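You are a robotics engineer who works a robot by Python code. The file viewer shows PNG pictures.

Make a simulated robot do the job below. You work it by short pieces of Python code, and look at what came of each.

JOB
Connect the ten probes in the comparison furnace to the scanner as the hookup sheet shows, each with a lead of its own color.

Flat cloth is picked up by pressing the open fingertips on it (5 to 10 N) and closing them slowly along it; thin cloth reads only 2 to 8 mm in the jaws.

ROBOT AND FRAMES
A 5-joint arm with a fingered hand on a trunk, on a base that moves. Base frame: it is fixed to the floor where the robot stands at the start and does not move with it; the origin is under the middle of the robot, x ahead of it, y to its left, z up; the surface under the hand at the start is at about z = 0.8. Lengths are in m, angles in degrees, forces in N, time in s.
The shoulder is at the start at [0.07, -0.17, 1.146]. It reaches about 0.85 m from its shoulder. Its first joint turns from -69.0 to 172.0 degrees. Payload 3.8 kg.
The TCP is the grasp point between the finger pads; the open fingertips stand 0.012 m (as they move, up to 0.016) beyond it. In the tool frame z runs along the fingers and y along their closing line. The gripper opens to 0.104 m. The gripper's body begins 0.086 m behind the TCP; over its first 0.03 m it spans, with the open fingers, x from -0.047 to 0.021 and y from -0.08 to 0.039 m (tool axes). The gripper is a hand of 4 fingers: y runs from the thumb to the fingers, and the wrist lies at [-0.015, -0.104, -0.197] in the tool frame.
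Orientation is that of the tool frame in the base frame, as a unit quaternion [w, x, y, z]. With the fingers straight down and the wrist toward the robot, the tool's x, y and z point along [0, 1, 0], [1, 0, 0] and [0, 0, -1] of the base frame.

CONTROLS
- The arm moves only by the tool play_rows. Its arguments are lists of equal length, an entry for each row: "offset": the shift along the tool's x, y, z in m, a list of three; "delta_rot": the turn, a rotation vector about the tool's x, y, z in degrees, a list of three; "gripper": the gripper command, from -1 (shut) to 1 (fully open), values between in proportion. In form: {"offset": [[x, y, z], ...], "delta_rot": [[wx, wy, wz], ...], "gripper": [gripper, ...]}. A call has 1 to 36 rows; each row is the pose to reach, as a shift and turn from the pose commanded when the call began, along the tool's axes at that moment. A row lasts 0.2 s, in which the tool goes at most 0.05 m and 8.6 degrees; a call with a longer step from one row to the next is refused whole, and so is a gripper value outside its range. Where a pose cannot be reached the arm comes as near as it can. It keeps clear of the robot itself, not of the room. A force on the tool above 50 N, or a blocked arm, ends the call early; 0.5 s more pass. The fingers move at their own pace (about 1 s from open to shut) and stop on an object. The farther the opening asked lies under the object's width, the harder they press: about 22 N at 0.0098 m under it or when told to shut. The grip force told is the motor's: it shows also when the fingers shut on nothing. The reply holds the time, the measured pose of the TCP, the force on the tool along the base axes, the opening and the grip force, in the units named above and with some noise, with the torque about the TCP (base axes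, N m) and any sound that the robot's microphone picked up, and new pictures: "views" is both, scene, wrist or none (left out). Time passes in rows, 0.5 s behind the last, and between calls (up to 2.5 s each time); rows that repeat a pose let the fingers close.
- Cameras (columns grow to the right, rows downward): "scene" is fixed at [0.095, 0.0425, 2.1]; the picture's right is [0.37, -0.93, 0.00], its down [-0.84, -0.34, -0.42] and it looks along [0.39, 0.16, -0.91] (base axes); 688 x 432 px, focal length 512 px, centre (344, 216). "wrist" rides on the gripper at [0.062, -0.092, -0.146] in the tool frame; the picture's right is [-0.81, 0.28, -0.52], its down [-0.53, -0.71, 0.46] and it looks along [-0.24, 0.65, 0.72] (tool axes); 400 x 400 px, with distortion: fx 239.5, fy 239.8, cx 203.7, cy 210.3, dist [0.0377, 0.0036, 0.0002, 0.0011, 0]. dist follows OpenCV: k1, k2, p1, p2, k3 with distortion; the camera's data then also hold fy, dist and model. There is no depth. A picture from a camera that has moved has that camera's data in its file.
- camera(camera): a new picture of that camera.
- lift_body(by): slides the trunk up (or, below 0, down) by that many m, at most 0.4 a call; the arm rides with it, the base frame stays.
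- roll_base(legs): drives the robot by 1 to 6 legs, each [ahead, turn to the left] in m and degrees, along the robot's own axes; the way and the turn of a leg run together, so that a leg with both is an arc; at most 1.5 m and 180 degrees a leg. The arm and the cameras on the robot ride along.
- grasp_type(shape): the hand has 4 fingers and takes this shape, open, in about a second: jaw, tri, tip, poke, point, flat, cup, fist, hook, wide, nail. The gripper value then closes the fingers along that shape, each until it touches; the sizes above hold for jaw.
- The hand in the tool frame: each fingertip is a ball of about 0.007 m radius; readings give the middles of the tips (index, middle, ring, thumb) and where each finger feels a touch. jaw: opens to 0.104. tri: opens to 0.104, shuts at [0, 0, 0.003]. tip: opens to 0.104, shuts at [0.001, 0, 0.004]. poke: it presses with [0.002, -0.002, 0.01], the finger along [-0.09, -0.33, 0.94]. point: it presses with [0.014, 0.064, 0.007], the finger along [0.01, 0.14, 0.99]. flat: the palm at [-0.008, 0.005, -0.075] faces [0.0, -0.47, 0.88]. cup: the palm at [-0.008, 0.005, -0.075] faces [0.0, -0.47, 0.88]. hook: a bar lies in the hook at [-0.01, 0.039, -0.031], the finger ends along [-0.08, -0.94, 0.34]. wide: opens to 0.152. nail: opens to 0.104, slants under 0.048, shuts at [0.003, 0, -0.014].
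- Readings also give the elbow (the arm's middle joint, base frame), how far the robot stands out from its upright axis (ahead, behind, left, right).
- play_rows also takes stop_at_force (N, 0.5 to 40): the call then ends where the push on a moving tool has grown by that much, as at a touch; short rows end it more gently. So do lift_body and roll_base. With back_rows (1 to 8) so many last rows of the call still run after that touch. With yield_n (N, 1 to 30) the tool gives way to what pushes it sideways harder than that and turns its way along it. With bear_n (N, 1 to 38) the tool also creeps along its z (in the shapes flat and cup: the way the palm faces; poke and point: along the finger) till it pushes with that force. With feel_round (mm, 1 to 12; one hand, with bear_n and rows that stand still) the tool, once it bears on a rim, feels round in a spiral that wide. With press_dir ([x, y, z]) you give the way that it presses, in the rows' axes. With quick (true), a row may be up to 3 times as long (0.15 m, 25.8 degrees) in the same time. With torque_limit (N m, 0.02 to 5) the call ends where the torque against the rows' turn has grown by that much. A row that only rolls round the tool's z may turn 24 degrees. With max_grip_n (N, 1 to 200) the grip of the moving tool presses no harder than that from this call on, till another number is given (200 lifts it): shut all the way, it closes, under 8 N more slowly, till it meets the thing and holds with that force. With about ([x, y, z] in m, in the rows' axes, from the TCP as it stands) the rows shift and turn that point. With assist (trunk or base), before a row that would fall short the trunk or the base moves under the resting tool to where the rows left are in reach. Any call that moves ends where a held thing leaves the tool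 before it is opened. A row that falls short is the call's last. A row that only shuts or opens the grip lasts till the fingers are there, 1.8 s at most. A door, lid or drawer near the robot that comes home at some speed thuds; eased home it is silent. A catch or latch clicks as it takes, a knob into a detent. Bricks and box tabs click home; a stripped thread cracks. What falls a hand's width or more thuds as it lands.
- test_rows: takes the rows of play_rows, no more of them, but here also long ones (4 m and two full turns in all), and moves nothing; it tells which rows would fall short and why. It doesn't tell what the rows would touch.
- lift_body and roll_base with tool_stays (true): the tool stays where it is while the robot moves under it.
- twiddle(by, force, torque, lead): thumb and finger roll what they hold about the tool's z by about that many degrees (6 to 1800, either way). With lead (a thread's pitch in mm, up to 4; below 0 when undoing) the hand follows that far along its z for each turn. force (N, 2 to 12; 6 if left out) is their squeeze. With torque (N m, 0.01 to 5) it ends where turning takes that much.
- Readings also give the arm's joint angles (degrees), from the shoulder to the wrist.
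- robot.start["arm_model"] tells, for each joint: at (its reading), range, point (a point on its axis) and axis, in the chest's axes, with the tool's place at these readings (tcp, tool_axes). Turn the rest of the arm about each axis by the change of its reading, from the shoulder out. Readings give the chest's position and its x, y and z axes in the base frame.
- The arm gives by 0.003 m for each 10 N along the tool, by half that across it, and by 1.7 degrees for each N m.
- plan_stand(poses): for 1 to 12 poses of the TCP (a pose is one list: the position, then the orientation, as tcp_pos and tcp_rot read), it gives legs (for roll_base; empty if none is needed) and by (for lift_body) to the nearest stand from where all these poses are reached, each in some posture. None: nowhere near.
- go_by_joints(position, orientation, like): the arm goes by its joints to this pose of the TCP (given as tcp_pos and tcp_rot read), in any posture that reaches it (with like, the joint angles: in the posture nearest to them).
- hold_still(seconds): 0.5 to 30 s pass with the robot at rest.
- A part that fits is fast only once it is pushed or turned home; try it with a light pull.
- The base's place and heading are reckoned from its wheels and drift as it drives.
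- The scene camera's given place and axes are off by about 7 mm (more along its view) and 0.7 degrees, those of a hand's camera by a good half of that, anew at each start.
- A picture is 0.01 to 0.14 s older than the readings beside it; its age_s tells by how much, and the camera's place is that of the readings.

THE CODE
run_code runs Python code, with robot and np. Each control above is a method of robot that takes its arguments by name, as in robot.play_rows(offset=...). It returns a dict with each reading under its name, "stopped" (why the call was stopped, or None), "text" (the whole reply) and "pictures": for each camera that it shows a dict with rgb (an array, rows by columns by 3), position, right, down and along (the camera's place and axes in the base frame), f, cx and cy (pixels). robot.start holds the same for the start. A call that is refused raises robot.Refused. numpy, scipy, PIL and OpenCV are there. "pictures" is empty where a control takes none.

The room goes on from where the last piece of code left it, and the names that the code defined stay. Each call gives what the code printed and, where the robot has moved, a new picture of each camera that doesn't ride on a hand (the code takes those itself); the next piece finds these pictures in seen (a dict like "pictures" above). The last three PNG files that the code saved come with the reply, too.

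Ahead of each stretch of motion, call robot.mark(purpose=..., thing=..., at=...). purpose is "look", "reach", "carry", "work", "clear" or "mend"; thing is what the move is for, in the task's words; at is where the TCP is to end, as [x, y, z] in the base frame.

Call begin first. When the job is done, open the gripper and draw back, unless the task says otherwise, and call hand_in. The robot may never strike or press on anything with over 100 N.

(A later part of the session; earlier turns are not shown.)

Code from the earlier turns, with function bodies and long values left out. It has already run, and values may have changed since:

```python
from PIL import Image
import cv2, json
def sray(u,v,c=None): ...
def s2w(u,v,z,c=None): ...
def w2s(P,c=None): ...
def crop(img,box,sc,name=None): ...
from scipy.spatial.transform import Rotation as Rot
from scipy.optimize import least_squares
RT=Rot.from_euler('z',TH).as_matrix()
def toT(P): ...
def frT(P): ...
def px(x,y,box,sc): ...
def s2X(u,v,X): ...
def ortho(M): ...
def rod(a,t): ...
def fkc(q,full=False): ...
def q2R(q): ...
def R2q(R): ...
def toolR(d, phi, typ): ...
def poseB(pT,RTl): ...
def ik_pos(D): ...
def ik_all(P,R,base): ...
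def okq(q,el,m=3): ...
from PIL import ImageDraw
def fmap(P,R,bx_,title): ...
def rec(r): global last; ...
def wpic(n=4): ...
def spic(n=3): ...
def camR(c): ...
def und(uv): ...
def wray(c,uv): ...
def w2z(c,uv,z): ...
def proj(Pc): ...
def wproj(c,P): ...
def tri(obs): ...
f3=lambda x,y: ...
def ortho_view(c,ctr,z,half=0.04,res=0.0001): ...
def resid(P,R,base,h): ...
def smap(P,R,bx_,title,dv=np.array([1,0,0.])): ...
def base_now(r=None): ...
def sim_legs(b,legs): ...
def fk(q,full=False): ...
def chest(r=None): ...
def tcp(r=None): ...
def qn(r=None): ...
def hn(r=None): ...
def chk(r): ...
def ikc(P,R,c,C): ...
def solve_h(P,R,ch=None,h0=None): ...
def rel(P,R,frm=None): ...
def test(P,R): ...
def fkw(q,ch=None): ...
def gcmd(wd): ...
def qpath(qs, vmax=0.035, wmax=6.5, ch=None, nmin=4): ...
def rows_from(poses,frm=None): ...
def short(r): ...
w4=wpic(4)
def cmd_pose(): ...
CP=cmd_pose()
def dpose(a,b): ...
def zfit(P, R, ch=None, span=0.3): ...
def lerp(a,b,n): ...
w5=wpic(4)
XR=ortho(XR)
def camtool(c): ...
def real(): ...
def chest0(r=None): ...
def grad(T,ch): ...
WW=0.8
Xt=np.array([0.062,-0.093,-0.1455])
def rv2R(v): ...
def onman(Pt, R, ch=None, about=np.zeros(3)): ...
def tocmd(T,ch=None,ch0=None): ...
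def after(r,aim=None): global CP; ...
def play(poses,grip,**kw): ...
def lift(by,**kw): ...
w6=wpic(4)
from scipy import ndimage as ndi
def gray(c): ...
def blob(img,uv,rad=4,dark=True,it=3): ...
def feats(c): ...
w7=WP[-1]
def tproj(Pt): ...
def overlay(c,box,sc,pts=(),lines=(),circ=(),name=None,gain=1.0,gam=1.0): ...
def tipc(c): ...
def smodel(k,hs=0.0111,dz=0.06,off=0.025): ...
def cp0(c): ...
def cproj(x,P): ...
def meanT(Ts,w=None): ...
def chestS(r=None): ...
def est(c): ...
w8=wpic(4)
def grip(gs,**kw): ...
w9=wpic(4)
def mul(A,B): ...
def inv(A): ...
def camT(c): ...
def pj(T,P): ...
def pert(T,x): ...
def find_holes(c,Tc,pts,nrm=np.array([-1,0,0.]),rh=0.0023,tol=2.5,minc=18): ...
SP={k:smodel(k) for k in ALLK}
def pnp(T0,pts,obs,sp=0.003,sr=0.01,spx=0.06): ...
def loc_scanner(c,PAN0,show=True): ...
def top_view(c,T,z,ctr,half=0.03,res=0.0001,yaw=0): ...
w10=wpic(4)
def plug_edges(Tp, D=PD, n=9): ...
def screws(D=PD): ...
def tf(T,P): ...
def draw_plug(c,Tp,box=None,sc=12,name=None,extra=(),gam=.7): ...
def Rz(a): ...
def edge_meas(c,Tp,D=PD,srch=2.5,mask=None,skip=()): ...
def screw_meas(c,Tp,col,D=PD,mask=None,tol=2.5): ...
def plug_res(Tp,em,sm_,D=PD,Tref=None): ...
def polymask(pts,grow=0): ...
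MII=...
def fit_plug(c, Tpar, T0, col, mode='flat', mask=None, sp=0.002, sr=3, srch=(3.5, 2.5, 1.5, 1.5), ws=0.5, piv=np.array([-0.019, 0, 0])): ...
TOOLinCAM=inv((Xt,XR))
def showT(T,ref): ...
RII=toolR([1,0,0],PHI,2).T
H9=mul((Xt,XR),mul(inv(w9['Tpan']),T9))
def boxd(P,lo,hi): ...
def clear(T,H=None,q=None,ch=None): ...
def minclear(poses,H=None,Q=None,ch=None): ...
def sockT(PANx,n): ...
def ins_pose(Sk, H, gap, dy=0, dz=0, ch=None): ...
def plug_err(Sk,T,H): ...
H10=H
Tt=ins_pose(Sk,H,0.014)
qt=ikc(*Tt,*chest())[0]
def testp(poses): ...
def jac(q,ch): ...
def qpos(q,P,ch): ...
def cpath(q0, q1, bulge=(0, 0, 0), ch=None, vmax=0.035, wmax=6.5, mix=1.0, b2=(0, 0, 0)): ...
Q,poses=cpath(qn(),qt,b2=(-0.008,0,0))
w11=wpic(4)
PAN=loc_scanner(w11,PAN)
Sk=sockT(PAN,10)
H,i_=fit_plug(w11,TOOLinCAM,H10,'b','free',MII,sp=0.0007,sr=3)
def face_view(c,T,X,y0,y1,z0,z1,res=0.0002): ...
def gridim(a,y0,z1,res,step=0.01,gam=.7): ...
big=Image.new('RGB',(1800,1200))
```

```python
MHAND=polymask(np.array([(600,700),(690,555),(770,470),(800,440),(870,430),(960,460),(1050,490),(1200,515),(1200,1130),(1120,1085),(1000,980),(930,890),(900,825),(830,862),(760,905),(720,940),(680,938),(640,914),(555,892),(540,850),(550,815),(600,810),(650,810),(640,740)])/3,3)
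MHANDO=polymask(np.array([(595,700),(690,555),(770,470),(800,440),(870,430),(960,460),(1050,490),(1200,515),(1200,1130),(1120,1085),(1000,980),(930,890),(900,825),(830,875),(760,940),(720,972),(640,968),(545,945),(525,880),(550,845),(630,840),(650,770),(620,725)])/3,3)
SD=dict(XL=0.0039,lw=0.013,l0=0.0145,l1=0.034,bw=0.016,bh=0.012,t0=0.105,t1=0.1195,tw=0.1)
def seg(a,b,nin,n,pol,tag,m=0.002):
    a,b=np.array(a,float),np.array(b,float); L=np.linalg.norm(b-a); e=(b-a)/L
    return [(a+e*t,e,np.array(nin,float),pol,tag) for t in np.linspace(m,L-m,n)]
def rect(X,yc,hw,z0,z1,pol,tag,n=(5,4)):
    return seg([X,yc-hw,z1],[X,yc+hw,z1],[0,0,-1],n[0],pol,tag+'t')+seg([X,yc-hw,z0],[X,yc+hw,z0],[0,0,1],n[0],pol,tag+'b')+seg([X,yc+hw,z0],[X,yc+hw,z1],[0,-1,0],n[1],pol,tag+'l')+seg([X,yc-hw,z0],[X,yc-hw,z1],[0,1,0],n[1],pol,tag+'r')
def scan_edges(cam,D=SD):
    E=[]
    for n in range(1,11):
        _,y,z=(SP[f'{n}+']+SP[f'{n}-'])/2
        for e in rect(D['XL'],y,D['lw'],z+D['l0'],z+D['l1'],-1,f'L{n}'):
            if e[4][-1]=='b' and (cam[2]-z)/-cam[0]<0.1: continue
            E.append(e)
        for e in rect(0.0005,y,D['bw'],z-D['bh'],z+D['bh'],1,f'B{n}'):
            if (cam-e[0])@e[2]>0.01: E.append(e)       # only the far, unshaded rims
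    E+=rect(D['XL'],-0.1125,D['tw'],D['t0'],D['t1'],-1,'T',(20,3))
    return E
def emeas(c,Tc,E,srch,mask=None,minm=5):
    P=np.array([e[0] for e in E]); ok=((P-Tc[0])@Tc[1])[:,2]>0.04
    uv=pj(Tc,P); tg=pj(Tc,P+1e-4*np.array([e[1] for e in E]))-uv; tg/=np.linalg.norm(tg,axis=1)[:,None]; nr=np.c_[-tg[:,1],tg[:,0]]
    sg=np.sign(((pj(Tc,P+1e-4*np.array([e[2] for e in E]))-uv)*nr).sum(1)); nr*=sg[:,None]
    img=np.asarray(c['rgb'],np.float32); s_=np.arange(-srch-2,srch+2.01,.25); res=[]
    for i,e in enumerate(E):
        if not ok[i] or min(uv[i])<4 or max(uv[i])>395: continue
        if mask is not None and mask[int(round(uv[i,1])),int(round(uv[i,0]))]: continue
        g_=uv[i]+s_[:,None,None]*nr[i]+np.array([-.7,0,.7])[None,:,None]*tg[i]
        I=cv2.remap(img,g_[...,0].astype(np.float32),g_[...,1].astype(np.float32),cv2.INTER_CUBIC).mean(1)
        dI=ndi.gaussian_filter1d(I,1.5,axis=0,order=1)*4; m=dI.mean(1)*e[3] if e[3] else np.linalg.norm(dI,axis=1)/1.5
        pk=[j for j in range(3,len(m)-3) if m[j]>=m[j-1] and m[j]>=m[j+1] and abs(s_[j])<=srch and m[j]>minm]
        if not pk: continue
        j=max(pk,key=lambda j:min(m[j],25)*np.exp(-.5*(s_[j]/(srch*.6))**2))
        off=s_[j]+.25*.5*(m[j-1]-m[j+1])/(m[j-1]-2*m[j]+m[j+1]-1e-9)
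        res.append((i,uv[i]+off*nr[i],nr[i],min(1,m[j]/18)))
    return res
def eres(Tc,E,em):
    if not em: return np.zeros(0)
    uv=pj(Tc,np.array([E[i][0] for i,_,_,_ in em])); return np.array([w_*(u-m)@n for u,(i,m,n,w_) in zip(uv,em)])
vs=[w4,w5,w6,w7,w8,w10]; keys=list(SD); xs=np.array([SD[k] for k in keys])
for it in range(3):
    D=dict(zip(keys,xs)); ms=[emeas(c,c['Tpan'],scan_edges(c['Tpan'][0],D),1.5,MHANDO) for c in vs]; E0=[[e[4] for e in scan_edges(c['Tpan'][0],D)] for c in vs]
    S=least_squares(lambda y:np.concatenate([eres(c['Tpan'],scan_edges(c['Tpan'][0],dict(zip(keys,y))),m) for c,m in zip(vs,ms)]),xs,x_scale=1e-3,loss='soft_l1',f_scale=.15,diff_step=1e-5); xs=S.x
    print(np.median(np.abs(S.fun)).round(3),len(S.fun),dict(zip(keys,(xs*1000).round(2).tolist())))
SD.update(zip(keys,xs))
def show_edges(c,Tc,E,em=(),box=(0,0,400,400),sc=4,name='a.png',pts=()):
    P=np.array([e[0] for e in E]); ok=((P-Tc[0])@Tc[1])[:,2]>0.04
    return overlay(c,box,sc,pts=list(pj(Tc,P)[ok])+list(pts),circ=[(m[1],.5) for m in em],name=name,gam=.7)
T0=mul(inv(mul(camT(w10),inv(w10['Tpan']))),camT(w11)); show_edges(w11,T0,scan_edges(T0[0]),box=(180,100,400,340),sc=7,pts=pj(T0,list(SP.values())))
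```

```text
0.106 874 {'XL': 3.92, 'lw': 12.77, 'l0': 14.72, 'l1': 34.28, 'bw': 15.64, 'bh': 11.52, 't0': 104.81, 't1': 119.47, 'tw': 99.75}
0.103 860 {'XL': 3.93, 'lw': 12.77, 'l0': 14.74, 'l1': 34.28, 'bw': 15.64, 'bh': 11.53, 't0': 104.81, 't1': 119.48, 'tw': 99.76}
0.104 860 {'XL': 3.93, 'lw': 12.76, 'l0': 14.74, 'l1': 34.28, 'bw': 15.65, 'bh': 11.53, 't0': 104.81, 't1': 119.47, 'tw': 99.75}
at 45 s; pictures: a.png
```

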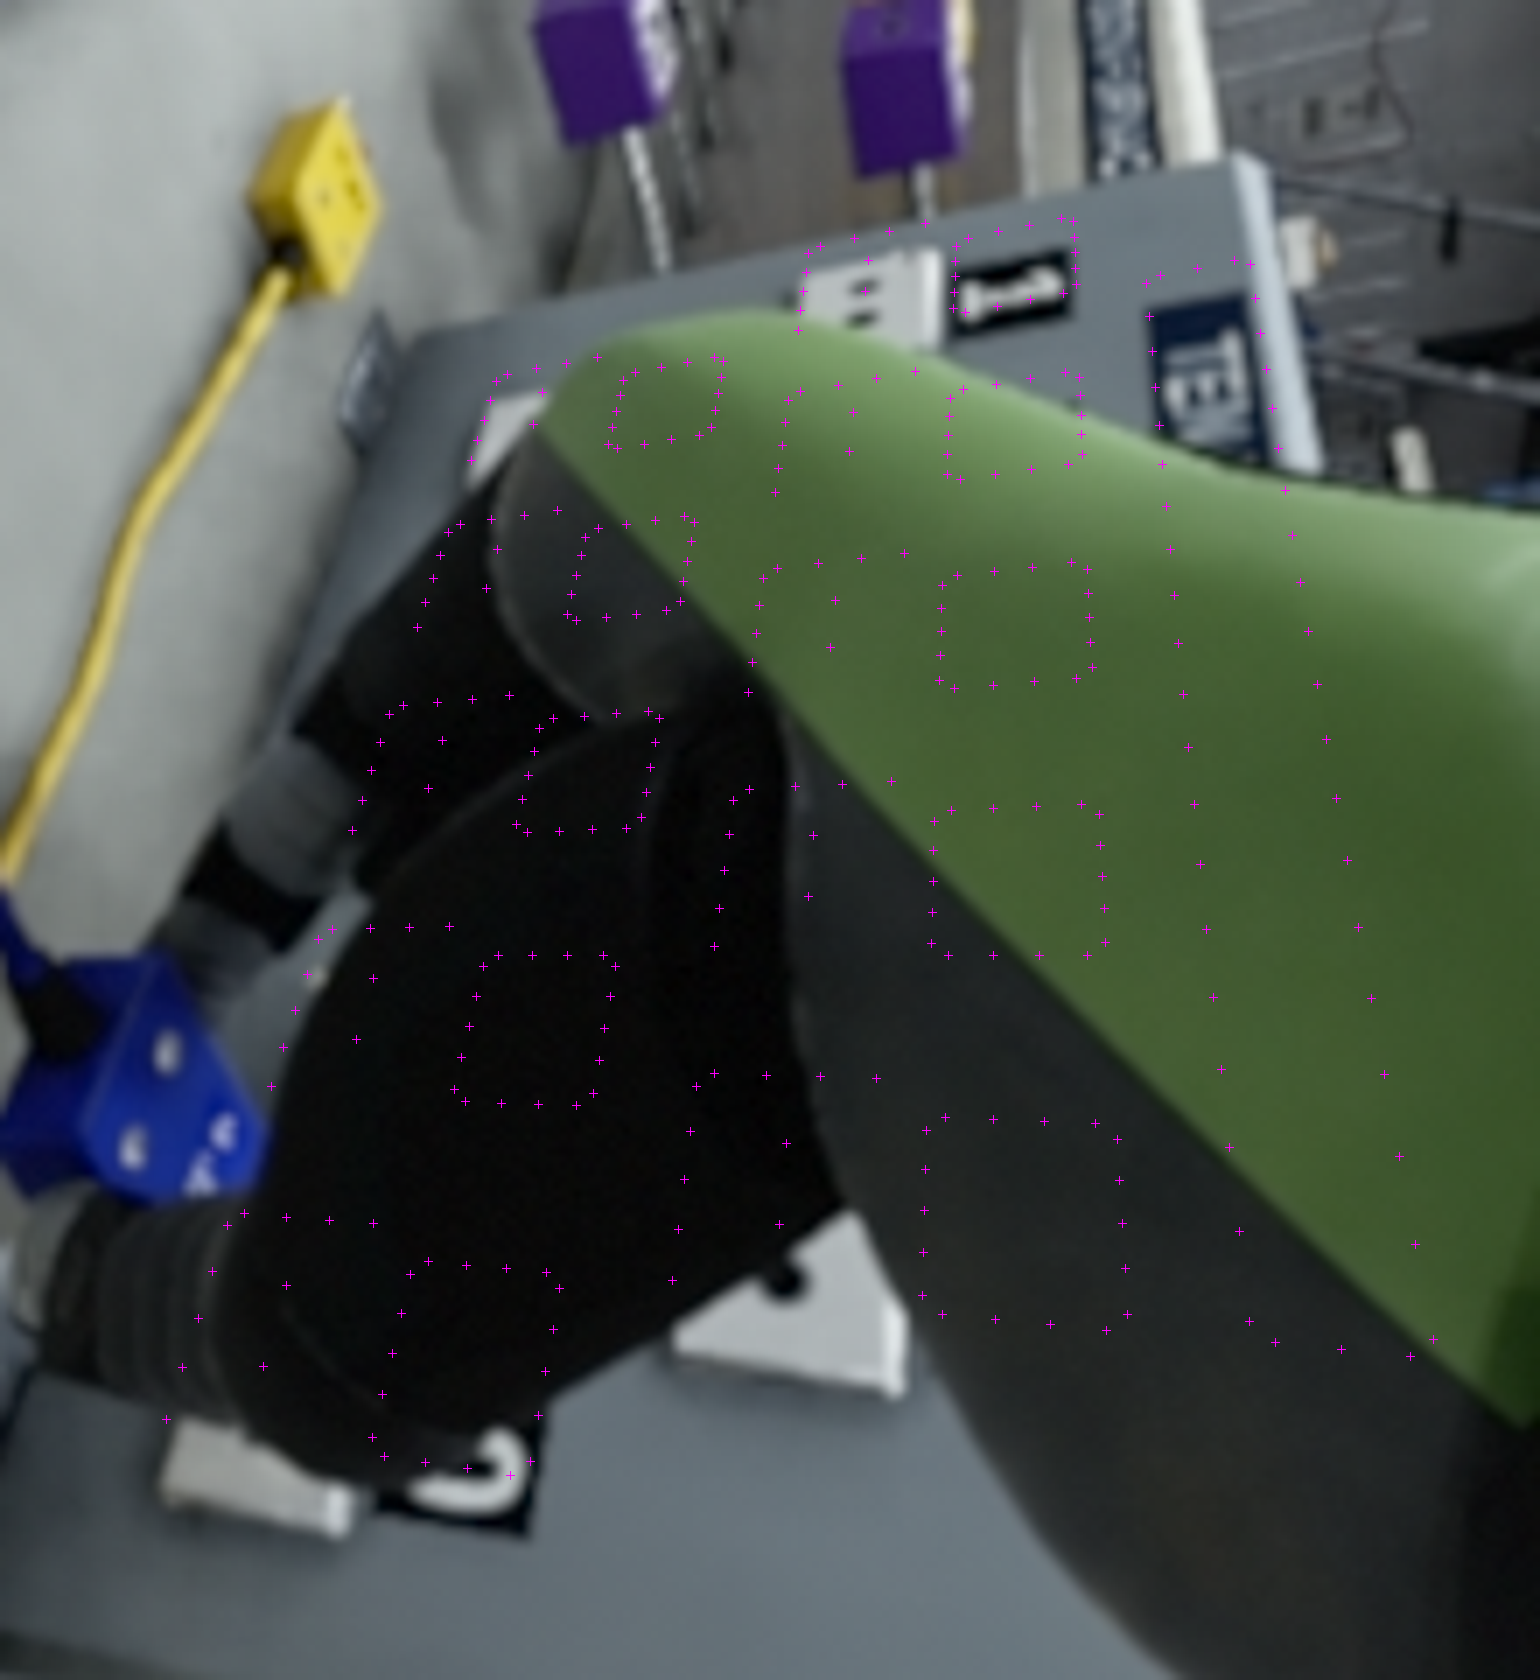

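```python
def loc_edges(c,T0,Efun,pts,mask,srch=(3,2,1.2,1.2),sp=0.003,sr=0.3,obs0=None,hk={},show=True,piv=None):
    # T0: camera in the device frame; turns are taken about the pinch
    piv=tf(T0,TOOLinCAM[0]); mk=lambda y:(piv+y[:3]+rv2R(y[3:])@(T0[0]-piv),rv2R(y[3:])@T0[1]); y=np.zeros(6); sg=np.r_[[sp]*3,[np.radians(sr)]*3]
    if obs0:
        y=least_squares(lambda y:np.r_[(pj(mk(y),[pts[k] for k in obs0])-np.array(list(obs0.values()))).ravel()/.3,y/sg],y,x_scale=1e-3).x
    for sh in srch:
        T=mk(y); E=Efun(T[0]); em=emeas(c,T,E,sh,mask)
        ob={k:v for k,v in find_holes(c,T,pts,tol=sh,**hk).items() if not mask[int(round(v[1])),int(round(v[0]))]}
        def f(y):
            T=mk(y); return np.r_[eres(T,E,em)/.3,((pj(T,[pts[k] for k in ob])-np.array(list(ob.values()))).ravel()/.1 if ob else []),y/sg]
        S=least_squares(f,y,x_scale=1e-3,loss='cauchy',f_scale=1.5); y=S.x
    cov=np.linalg.inv(S.jac.T@S.jac); T=mk(y)
    info=dict(ne=len(em),holes=list(ob),mad=round(float(np.median(np.abs(S.fun[:len(em)]))*.3),2) if em else None,shift=(y[:3]*1000).round(1),rot=np.degrees(y[3:]).round(2),sd=(np.sqrt(np.diag(cov))[:3]*1000).round(2))
    if show: print(info)
    c['em']=(E,em,ob); c['cov']=cov
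    return T
T11=loc_edges(w11,T0,scan_edges,SP,MHAND,sp=0.006,sr=0.5,obs0={'1+':(303.1,140.5),'1-':(302.6,145.2),'5-':(291.6,282.5)},srch=(2,1.5,1.2)); w11['Tpan']=T11
show_edges(w11,T11,w11['em'][0],w11['em'][1],box=(180,100,400,340),sc=7,pts=pj(T11,list(SP.values())))
# hand-eye: one scanner pose for all views of this stand
def handeye(groups,show=True):
    X0=(Xt,XR); P0=[mul(mul(est(g_[0][0]),X0),inv(g_[0][1])) for g_ in groups]; TT=[[est(c) for c,_ in g_] for g_ in groups]
    def f(y):
        X_=(X0[0]+y[:3],rv2R(y[3:6])@X0[1]); e=[]
        for j,g_ in enumerate(groups):
            z=y[6+4*j:10+4*j]; Pn=(P0[j][0]+z[:3],Rz(np.degrees(np.arctan2(P0[j][1][1,0],P0[j][1][0,0])+z[3])))
            for (c,Tc),Tt_ in zip(g_,TT[j]):
                A=mul(mul(Pn,Tc),inv(X_)); e+=list((A[0]-Tt_[0])/.0005)+list(Rot.from_matrix(A[1]@Tt_[1].T).as_rotvec()/.002)
        return np.r_[e,y[:3]/.004,y[3:6]/.008]
    S=least_squares(f,np.zeros(6+4*len(groups)),x_scale=1e-3); y=S.x
    if show: print('dX',y[:3]*1000,np.degrees(y[3:6]),'sd',np.sqrt(np.diag(np.linalg.inv(S.jac.T@S.jac)))[:3]*1000,'rms',S.fun.std()); print([P0[j][0]+y[6+4*j:9+4*j] for j in range(len(groups))])
    return (X0[0]+y[:3],rv2R(y[3:6])@X0[1])
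G1=[(c,c['Tpan']) for c in (w4,w5,w6,w8,w10,w11)]
Xn=handeye([G1])
```

```text
{'ne': 38, 'holes': ['1+'], 'mad': 0.16, 'shift': array([-1.1,  6.2, -1.1]), 'rot': array([ 0.4 , -0.12,  0.22]), 'sd': array([1.14, 0.28, 0.49])}
dX [-2.2393  2.8892  1.6773] [-0.23   -0.1852 -0.0332] sd [2.2614 0.8691 3.3641] rms 0.6627062468643308
[array([0.7643, 0.2975, 0.8449])]
at 45 s; pictures: a.png
```

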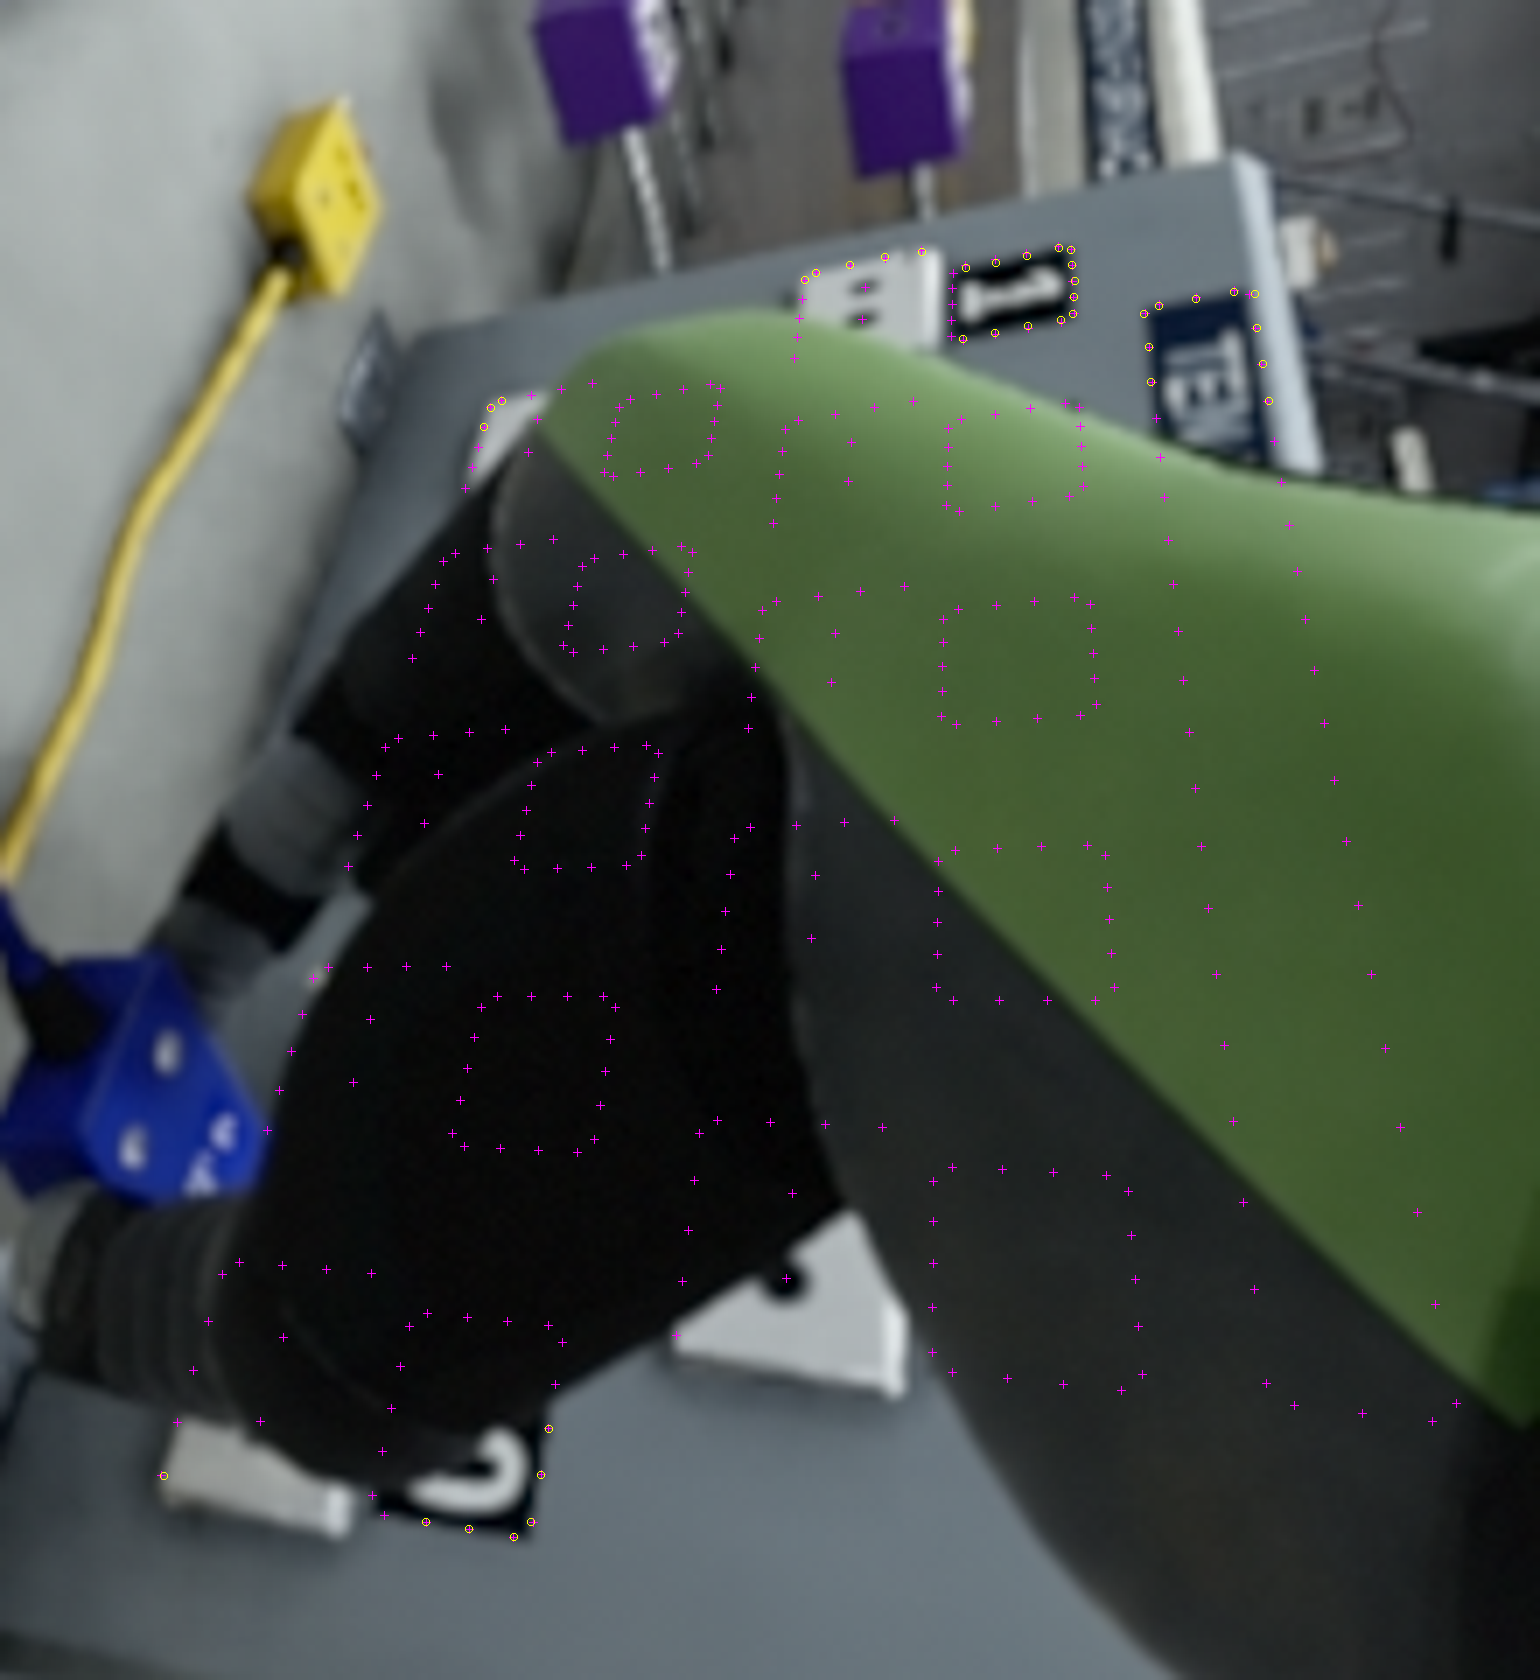

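```python
Xr=(Xt.copy(),XR.copy())
def camtool(c):
    R=RT.T@camR(c)@Xr[1].T; return toT(c['position'])-R@Xr[0],R
def setX(Xn):
    global Xt,XR,TOOLinCAM
    Xt,XR=Xn; TOOLinCAM=inv(Xn)
H9c=mul(TOOLinCAM,H9); setX(Xn); H9=mul(Xn,H9c); print(*showT(H9,RII))
def fromcmd(Tc,ch=None):
    ch=ch or chest(); T=Tc; l=0
    for i in range(10):
        r0,gp,gr=grad(T,ch); l-=r0/(gp@gp+gr@gr/WW**2); T=(Tc[0]+l*gp,rv2R(l*gr/WW**2)@Tc[1])
    return T
print(dpose(fromcmd(CP),Tt),dpose(est(w11),Tt))
PAN=mul(camT(w10),inv(w10['Tpan']))
T0=mul(inv(PAN),camT(w11)); T11=loc_edges(w11,T0,scan_edges,SP,MHAND,sp=0.0008,sr=0.2,srch=(2,1.5,1.2)); w11['Tpan']=T11
for sr in (0.01,1.2,3):
    H,i_=fit_plug(w11,TOOLinCAM,H9,'b','free',MII,sp=0.0006,sr=sr,ws=0.8); print(*showT(H,RII),i_['rms'])
    PANv=mul(mul(fromcmd(CP),Xn),inv(T11)); print('   ',plug_err(sockT(PANv,10),fromcmd(CP),H))
```

```text
tips [-0.0304 -0.0001  0.0278] mid [-0.0025  0.      0.0084] rot(roll,pitch,yaw) [ 0.31 -0.18 -0.16]
(array([-0.0003,  0.0002,  0.0001]), array([ 0.01, -0.01, -0.01])) (array([-0.0003, -0.0018,  0.0005]), array([-0.09,  0.16,  0.17]))
{'ne': 38, 'holes': ['1+'], 'mad': 0.17, 'shift': array([-0.4, -0.4, -0.7]), 'rot': array([ 0.02, -0.06,  0.18]), 'sd': array([0.63, 0.2 , 0.31])}
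tips [-0.0303 -0.0001  0.0276] mid [-0.0024  0.      0.0081] rot(roll,pitch,yaw) [ 0.31 -0.18 -0.16] 0.28
    (array([-0.0159,  0.0033,  0.0007]), array([-1.65,  1.8 , -0.63]))
tips [-0.0306 -0.0002  0.0278] mid [-0.0027  0.0002  0.0085] rot(roll,pitch,yaw) [ 4.28 -0.34 -0.56] 0.21
    (array([-0.0155,  0.0032,  0.0007]), array([ 2.31,  1.62, -1.1 ]))
tips [-0.0307 -0.0002  0.0278] mid [-0.0027  0.0002  0.0085] rot(roll,pitch,yaw) [ 4.8  -0.45 -0.62] 0.21
    (array([-0.0154,  0.0032,  0.0007]), array([ 2.83,  1.5 , -1.17]))
at 45 s; pictures: none, as the robot has not moved
```

```python
H,i_=fit_plug(w11,TOOLinCAM,H9,'b','free',MII,sp=0.0006,sr=1.0,ws=0.8)
Sk=sockT(PANv,10)
gaps=[0.012,0.008,0.005,0.003,0.001,-0.001,-0.003,-0.005,-0.007,-0.009,-0.011,-0.013,-0.015,-0.017]
poses=[ins_pose(Sk,H,g_) for g_ in gaps]
print([plug_err(Sk,poses[i],H) for i in (0,5,-2)]); print(testp(poses))
r=play(poses,-1,stop_at_force=6)
w12=wpic(4)
def look_ins(c,PANx,n,H0,col,Efun=None,pts=None,mask=None,sr=1.0):
    T0=mul(inv(PANx),camT(c)); T=loc_edges(c,T0,scan_edges,SP,MHAND,sp=0.0008,sr=0.2,srch=(2,1.5,1.2)); c['Tpan']=T
    H,i_=fit_plug(c,TOOLinCAM,H0,col,'free',MII,sp=0.0008,sr=sr,ws=0.8); print(*showT(H,RII),i_['rms'],i_['n'])
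    print('plug in socket frame',plug_err(sockT((np.zeros(3),np.eye(3)),n),mul(T,TOOLinCAM),H))
    return T,H
PAN=mul(camT(w11),inv(T11))
T12,H12=look_ins(w12,PAN,10,H,'b',sr=2)
draw_plug(w12,mul(TOOLinCAM,H12),name='b.png',extra=pj(T12,[SP['10+'],SP['10-']])); crop(w12['rgb'],(0,0,400,400),3,'a.png')
```

```text
[(array([-0.012,  0.   , -0.   ]), array([ 0.16, -0.23, -0.07])), (array([ 0.001,  0.   , -0.   ]), array([ 0.88, -1.33, -0.42])), (array([ 0.015, -0.   , -0.   ]), array([ 1.61, -2.6 , -0.88]))]
every row is in reach
{'clock': 47.7, 'stopped': "stopped in row 13: the force on the tool changed by as much as was asked; the commanded pose now lies on the row's line, as far along as the tool got", 'grip_width': 0.0229, 'finger_force': 22.4, 'wrist_force': [-2.6, -0.3, 0.6], 'ft_torque': [0.12, 0.06, -0.01]} tcp [0.7377 0.0722 0.8481] q [-33.2  52.3  74.4   0.9   7.8] h0.272
    touch : [[0.0046, 0.0125, 0.004], None, None, [0.0007, -0.0122, 0.0022]]
    joints allow a turn about the tool's z of : [0.0, 0.0]
    stopped in row 13 : the force on the tool changed by as much as was asked; the commanded pose now lies on the row's line, as far along as the tool got
  real [0.7358 0.0713 0.8484] tilt [ 0.0195 -0.0094] res0 0.62 err [-0.0078 -0.0035  0.    ] [0.34 1.08 0.14]
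{'ne': 76, 'holes': ['1+', '1-', '6+', '6-'], 'mad': 0.12, 'shift': array([0.1, 0.4, 0.1]), 'rot': array([ 0.  ,  0.01, -0.06]), 'sd': array([0.42, 0.29, 0.34])}
tips [-0.0295  0.0027  0.0269] mid [-0.0012  0.0004  0.008 ] rot(roll,pitch,yaw) [ 7.14 -1.05  3.9 ] 0.16 38
plug in socket frame (array([ 0.0091,  0.0021, -0.0006]), array([ 5.21, -2.47,  3.35]))
at 48 s; pictures: scene, b.png, a.png
```

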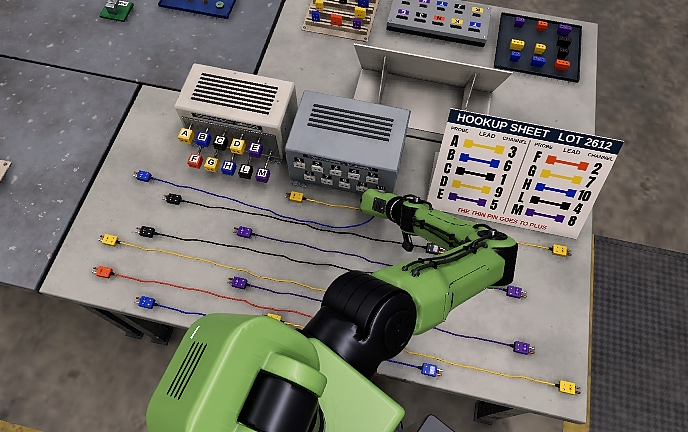

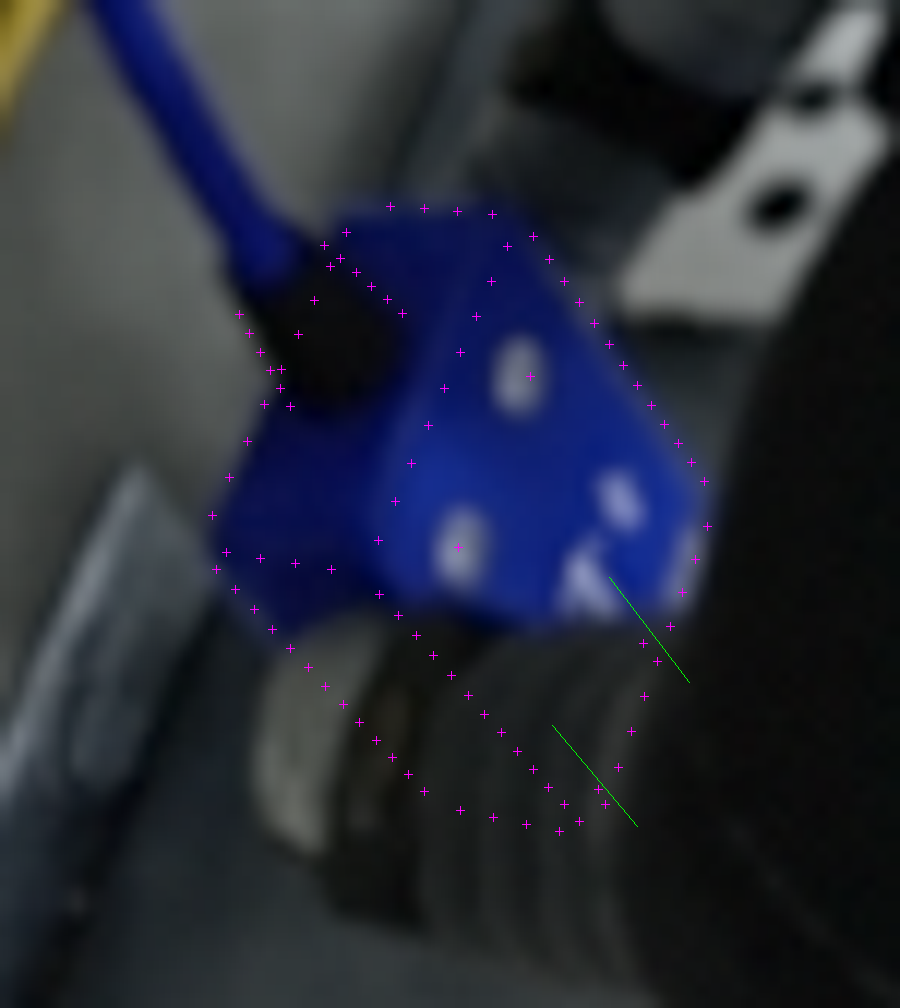

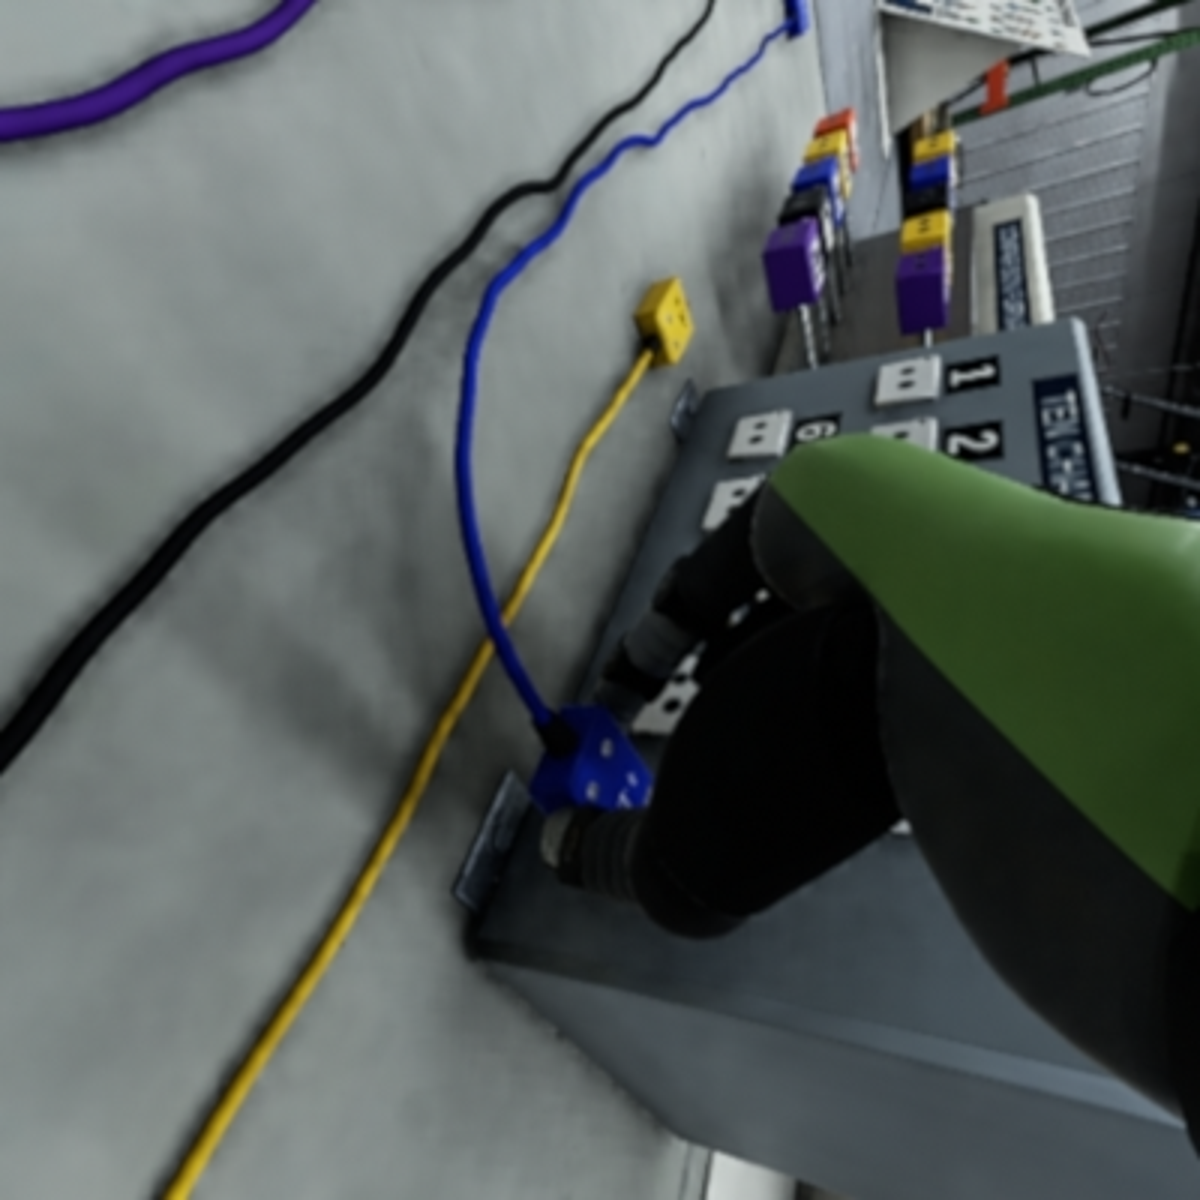

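```python
robot.mark(purpose='work',thing='blue lead plug into scanner channel 10',at=list(map(float,frT(ins_pose(Sk,H,-0.015)[0]))))
print(plug_err(Sk,fromcmd(CP),H))
poses=[ins_pose(Sk,H,g_) for g_ in (-0.013,-0.015,-0.017,-0.019,-0.021,-0.023)]
r=play(poses,-1,stop_at_force=13); print(r['text'])
w13=wpic(4)
T13,H13=look_ins(w13,PAN,10,H,'b',sr=2)
draw_plug(w13,mul(TOOLinCAM,H13),name='b.png',extra=pj(T13,[SP['10+'],SP['10-']]))
```

```text
(array([ 0.0099, -0.002 ,  0.0013]), array([ 1.69, -1.7 , -0.8 ]))
{'clock': 49.4, 'stopped': "stopped in row 6: the force on the tool changed by as much as was asked; the commanded pose now lies on the row's line, as far along as the tool got", 'grip_width': 0.0233, 'finger_force': 22.0, 'wrist_force': [-6.6, -2.1, 3.4], 'ft_torque': [0.01, 0.01, 0.0]} tcp [0.74   0.0728 0.8484] q [-32.1  51.6  73.4   1.2   6.6] h0.272
    touch : [[0.0037, 0.0137, 0.0038], None, None, [0.0018, -0.013, 0.0017]]
    joints allow a turn about the tool's z of : [0.0, 0.0]
    stopped in row 6 : the force on the tool changed by as much as was asked; the commanded pose now lies on the row's line, as far along as the tool got
  real [0.7387 0.0743 0.8484] tilt [ 0.0179 -0.0096] res0 0.56 err [-0.0109 -0.0008  0.0004] [0.13 1.09 0.31]
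clock: 49.4
tcp_pos: [0.7198, 0.1864, 0.8484]
tcp_rot: [0.318, -0.078, 0.945, 0.01]
wrist_force: [-6.6, -2.1, 3.4]
ft_torque: [0.01, 0.01, 0.0]
grip_width: 0.0233
finger_force: 22.0
shape: tip
fingertips: [[0.0043, 0.0168, 0.0028], [-0.0088, -0.0034, -0.0579], [-0.0248, -0.0049, -0.0667], [0.0042, -0.0171, 0.0016]]
touch: [[0.0037, 0.0137, 0.0038], -, -, [0.0018, -0.013, 0.0017]]
joint angles: [-32.1, 51.6, 0.0, 73.4, 0.0, 1.2, 6.6]
elbow: [0.474, -0.0736, 1.2232]
joints allow a turn about the tool's z of: [0.0, 0.0]
trunk travel left (down, up): [-0.87, 0.07]
robot x, y, heading: [0.0583, 0.0588, 74.4]
stands out: [0.338, 0.272, 0.31, 0.619]
chest position: [0.0892, 0.0496, 1.4198]
chest axes: [[0.2744, 0.9616, 0.0012], [-0.9614, 0.2743, 0.0203], [0.0192, -0.0067, 0.9998]]
stopped in row 6: the force on the tool changed by as much as was asked; the commanded pose now lies on the row's line, as far along as the tool got
{'ne': 76, 'holes': ['1+', '1-', '6+', '6-', '7+'], 'mad': 0.14, 'shift': array([-0.4,  0.2,  0.1]), 'rot': array([-0.05, -0.03, -0.1 ]), 'sd': array([0.38, 0.25, 0.3 ])}
tips [-0.0297  0.0005  0.0257] mid [-0.0007  0.0002  0.008 ] rot(roll,pitch,yaw) [ 6.91 -3.52  0.87] 0.2 39
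plug in socket frame (array([0.0107, 0.0014, 0.0005]), array([ 5.06, -5.72,  0.27]))
at 49 s; pictures: scene, b.png
```

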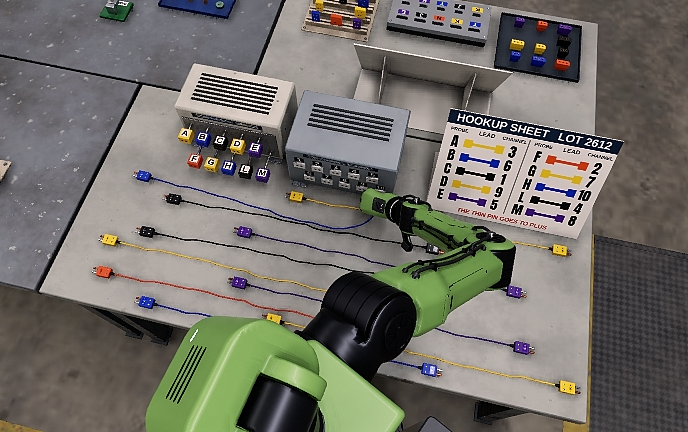

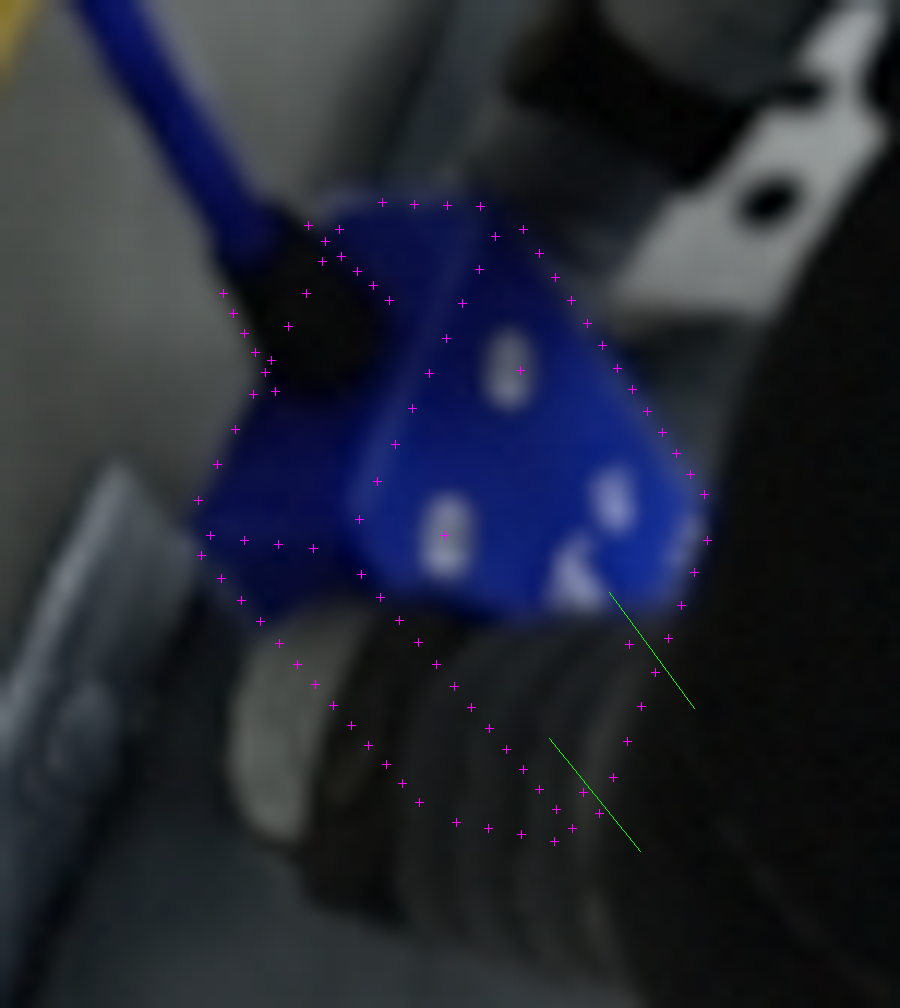

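```python
def F(r=None):
    r=r or last; return toT(r.get('mean force',r['wrist_force'])).round(1)
e0=plug_err(Sk,fromcmd(CP),H); print(e0)
d0=e0[0][0]
poses=[ins_pose(Sk,H,-d0-0.001,-0.001,0.002),ins_pose(Sk,H,-d0-0.003,-0.001,0.003)]; poses+=[poses[-1]]*3
r=play(poses,-1); print(F(),r['fingertips'])
w14=wpic(4)
T14,H14=look_ins(w14,PAN,10,H13,'b',sr=3)
draw_plug(w14,mul(TOOLinCAM,H14),name='b.png',extra=pj(T14,[SP['10+'],SP['10-']]))
```

```text
(array([ 0.0136, -0.001 , -0.0002]), array([ 2.  , -2.41, -1.12]))
{'clock': 50.4, 'grip_width': 0.0233, 'finger_force': 21.3, 'wrist_force': [-7.9, -0.9, 0.7], 'mean force': [-8.25, -1.03, 0.36], 'ft_torque': [0.05, 0.04, 0.01]} tcp [0.7429 0.0739 0.8509] q [-32.5  52.2  73.8   0.8   7. ] h0.272
    touch : [[0.0037, 0.0126, 0.0043], None, None, [0.0027, -0.0125, 0.0027]]
    joints allow a turn about the tool's z of : [0.0, 0.0]
  real [0.7406 0.0732 0.8493] tilt [ 0.0187 -0.009 ] res0 -0.00 err [-0.0026 -0.0005 -0.0021] [0.07 0.16 0.02]
[-8.3  0.3  0.4] [[0.0043, 0.0168, 0.0028], [-0.0088, -0.0034, -0.0579], [-0.0248, -0.0049, -0.0667], [0.0042, -0.0171, 0.0016]]
{'ne': 79, 'holes': ['1+', '1-', '6+', '6-', '7+'], 'mad': 0.11, 'shift': array([-0.2,  0.1,  0.1]), 'rot': array([ 0.  , -0.09, -0.03]), 'sd': array([0.35, 0.24, 0.3 ])}
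tips [-0.028  -0.0002  0.0271] mid [0.0001 0.0001 0.0079] rot(roll,pitch,yaw) [ 6.67 -0.69 -0.39] 0.17 46
plug in socket frame (array([0.0123, 0.0008, 0.0005]), array([ 4.52, -3.01, -0.92]))
at 50 s; pictures: scene, b.png
```

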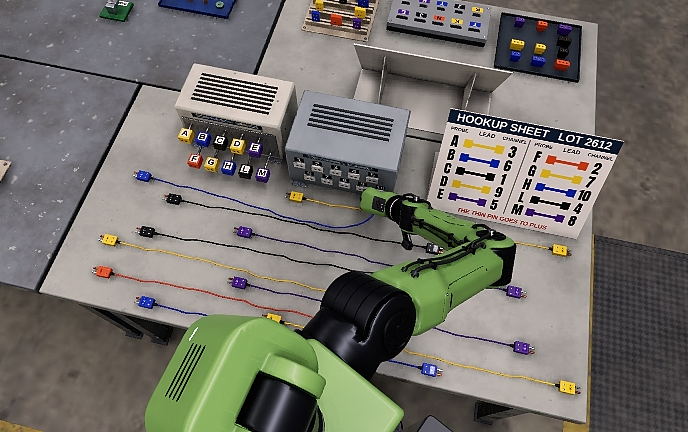

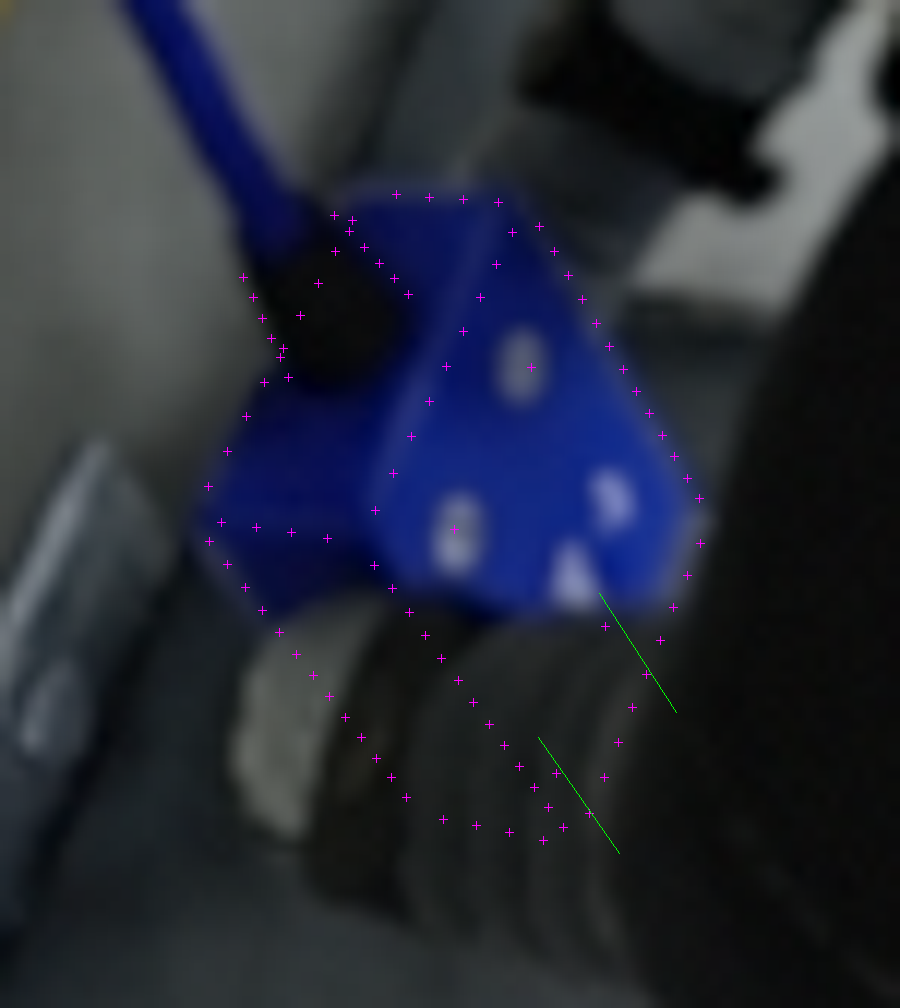

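```python
poses=[ins_pose(Sk,H,-d0-0.0055,-0.001,0.0035),ins_pose(Sk,H,-d0-0.008,-0.001,0.004)]; poses+=[poses[-1]]*3
r=play(poses,-1); print(F(),r['fingertips'])
w15=wpic(4)
T15,H15=look_ins(w15,PAN,10,H14,'b',sr=3)
draw_plug(w15,mul(TOOLinCAM,H15),name='b.png',extra=pj(T15,[SP['10+'],SP['10-']]))
```

```text
{'clock': 51.5, 'grip_width': 0.0233, 'finger_force': 21.6, 'wrist_force': [-9.1, -0.5, -1.6], 'mean force': [-10.05, -0.12, -0.87], 'ft_torque': [0.02, 0.08, 0.02]} tcp [0.7453 0.0739 0.8525] q [-32.3  52.5  73.3   1.3   7.2] h0.272
    touch : [[0.0042, 0.0129, 0.0038], None, None, [0.0026, -0.0119, 0.0017]]
    joints allow a turn about the tool's z of : [0.0, 0.0]
  real [0.7437 0.073  0.8511] tilt [ 0.0187 -0.0089] res0 0.01 err [-0.0045 -0.0008 -0.0011] [0.14 0.4  0.08]
[-9.9  1.4 -0.9] [[0.0043, 0.0168, 0.0028], [-0.0088, -0.0034, -0.0579], [-0.0248, -0.0049, -0.0667], [0.0042, -0.0171, 0.0016]]
{'ne': 89, 'holes': ['1+', '1-', '2+', '6+', '6-', '7+', '7-'], 'mad': 0.13, 'shift': array([-0.1, -0.4, -0.2]), 'rot': array([ 0.03, -0.02, -0.1 ]), 'sd': array([0.33, 0.23, 0.27])}
tips [-0.028  -0.0013  0.0269] mid [ 0.0002 -0.0001  0.0078] rot(roll,pitch,yaw) [ 5.69 -0.96 -1.98] 0.22 43
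plug in socket frame (array([ 0.0155, -0.001 ,  0.0022]), array([ 3.76, -3.4 , -2.62]))
at 52 s; pictures: scene, b.png
```

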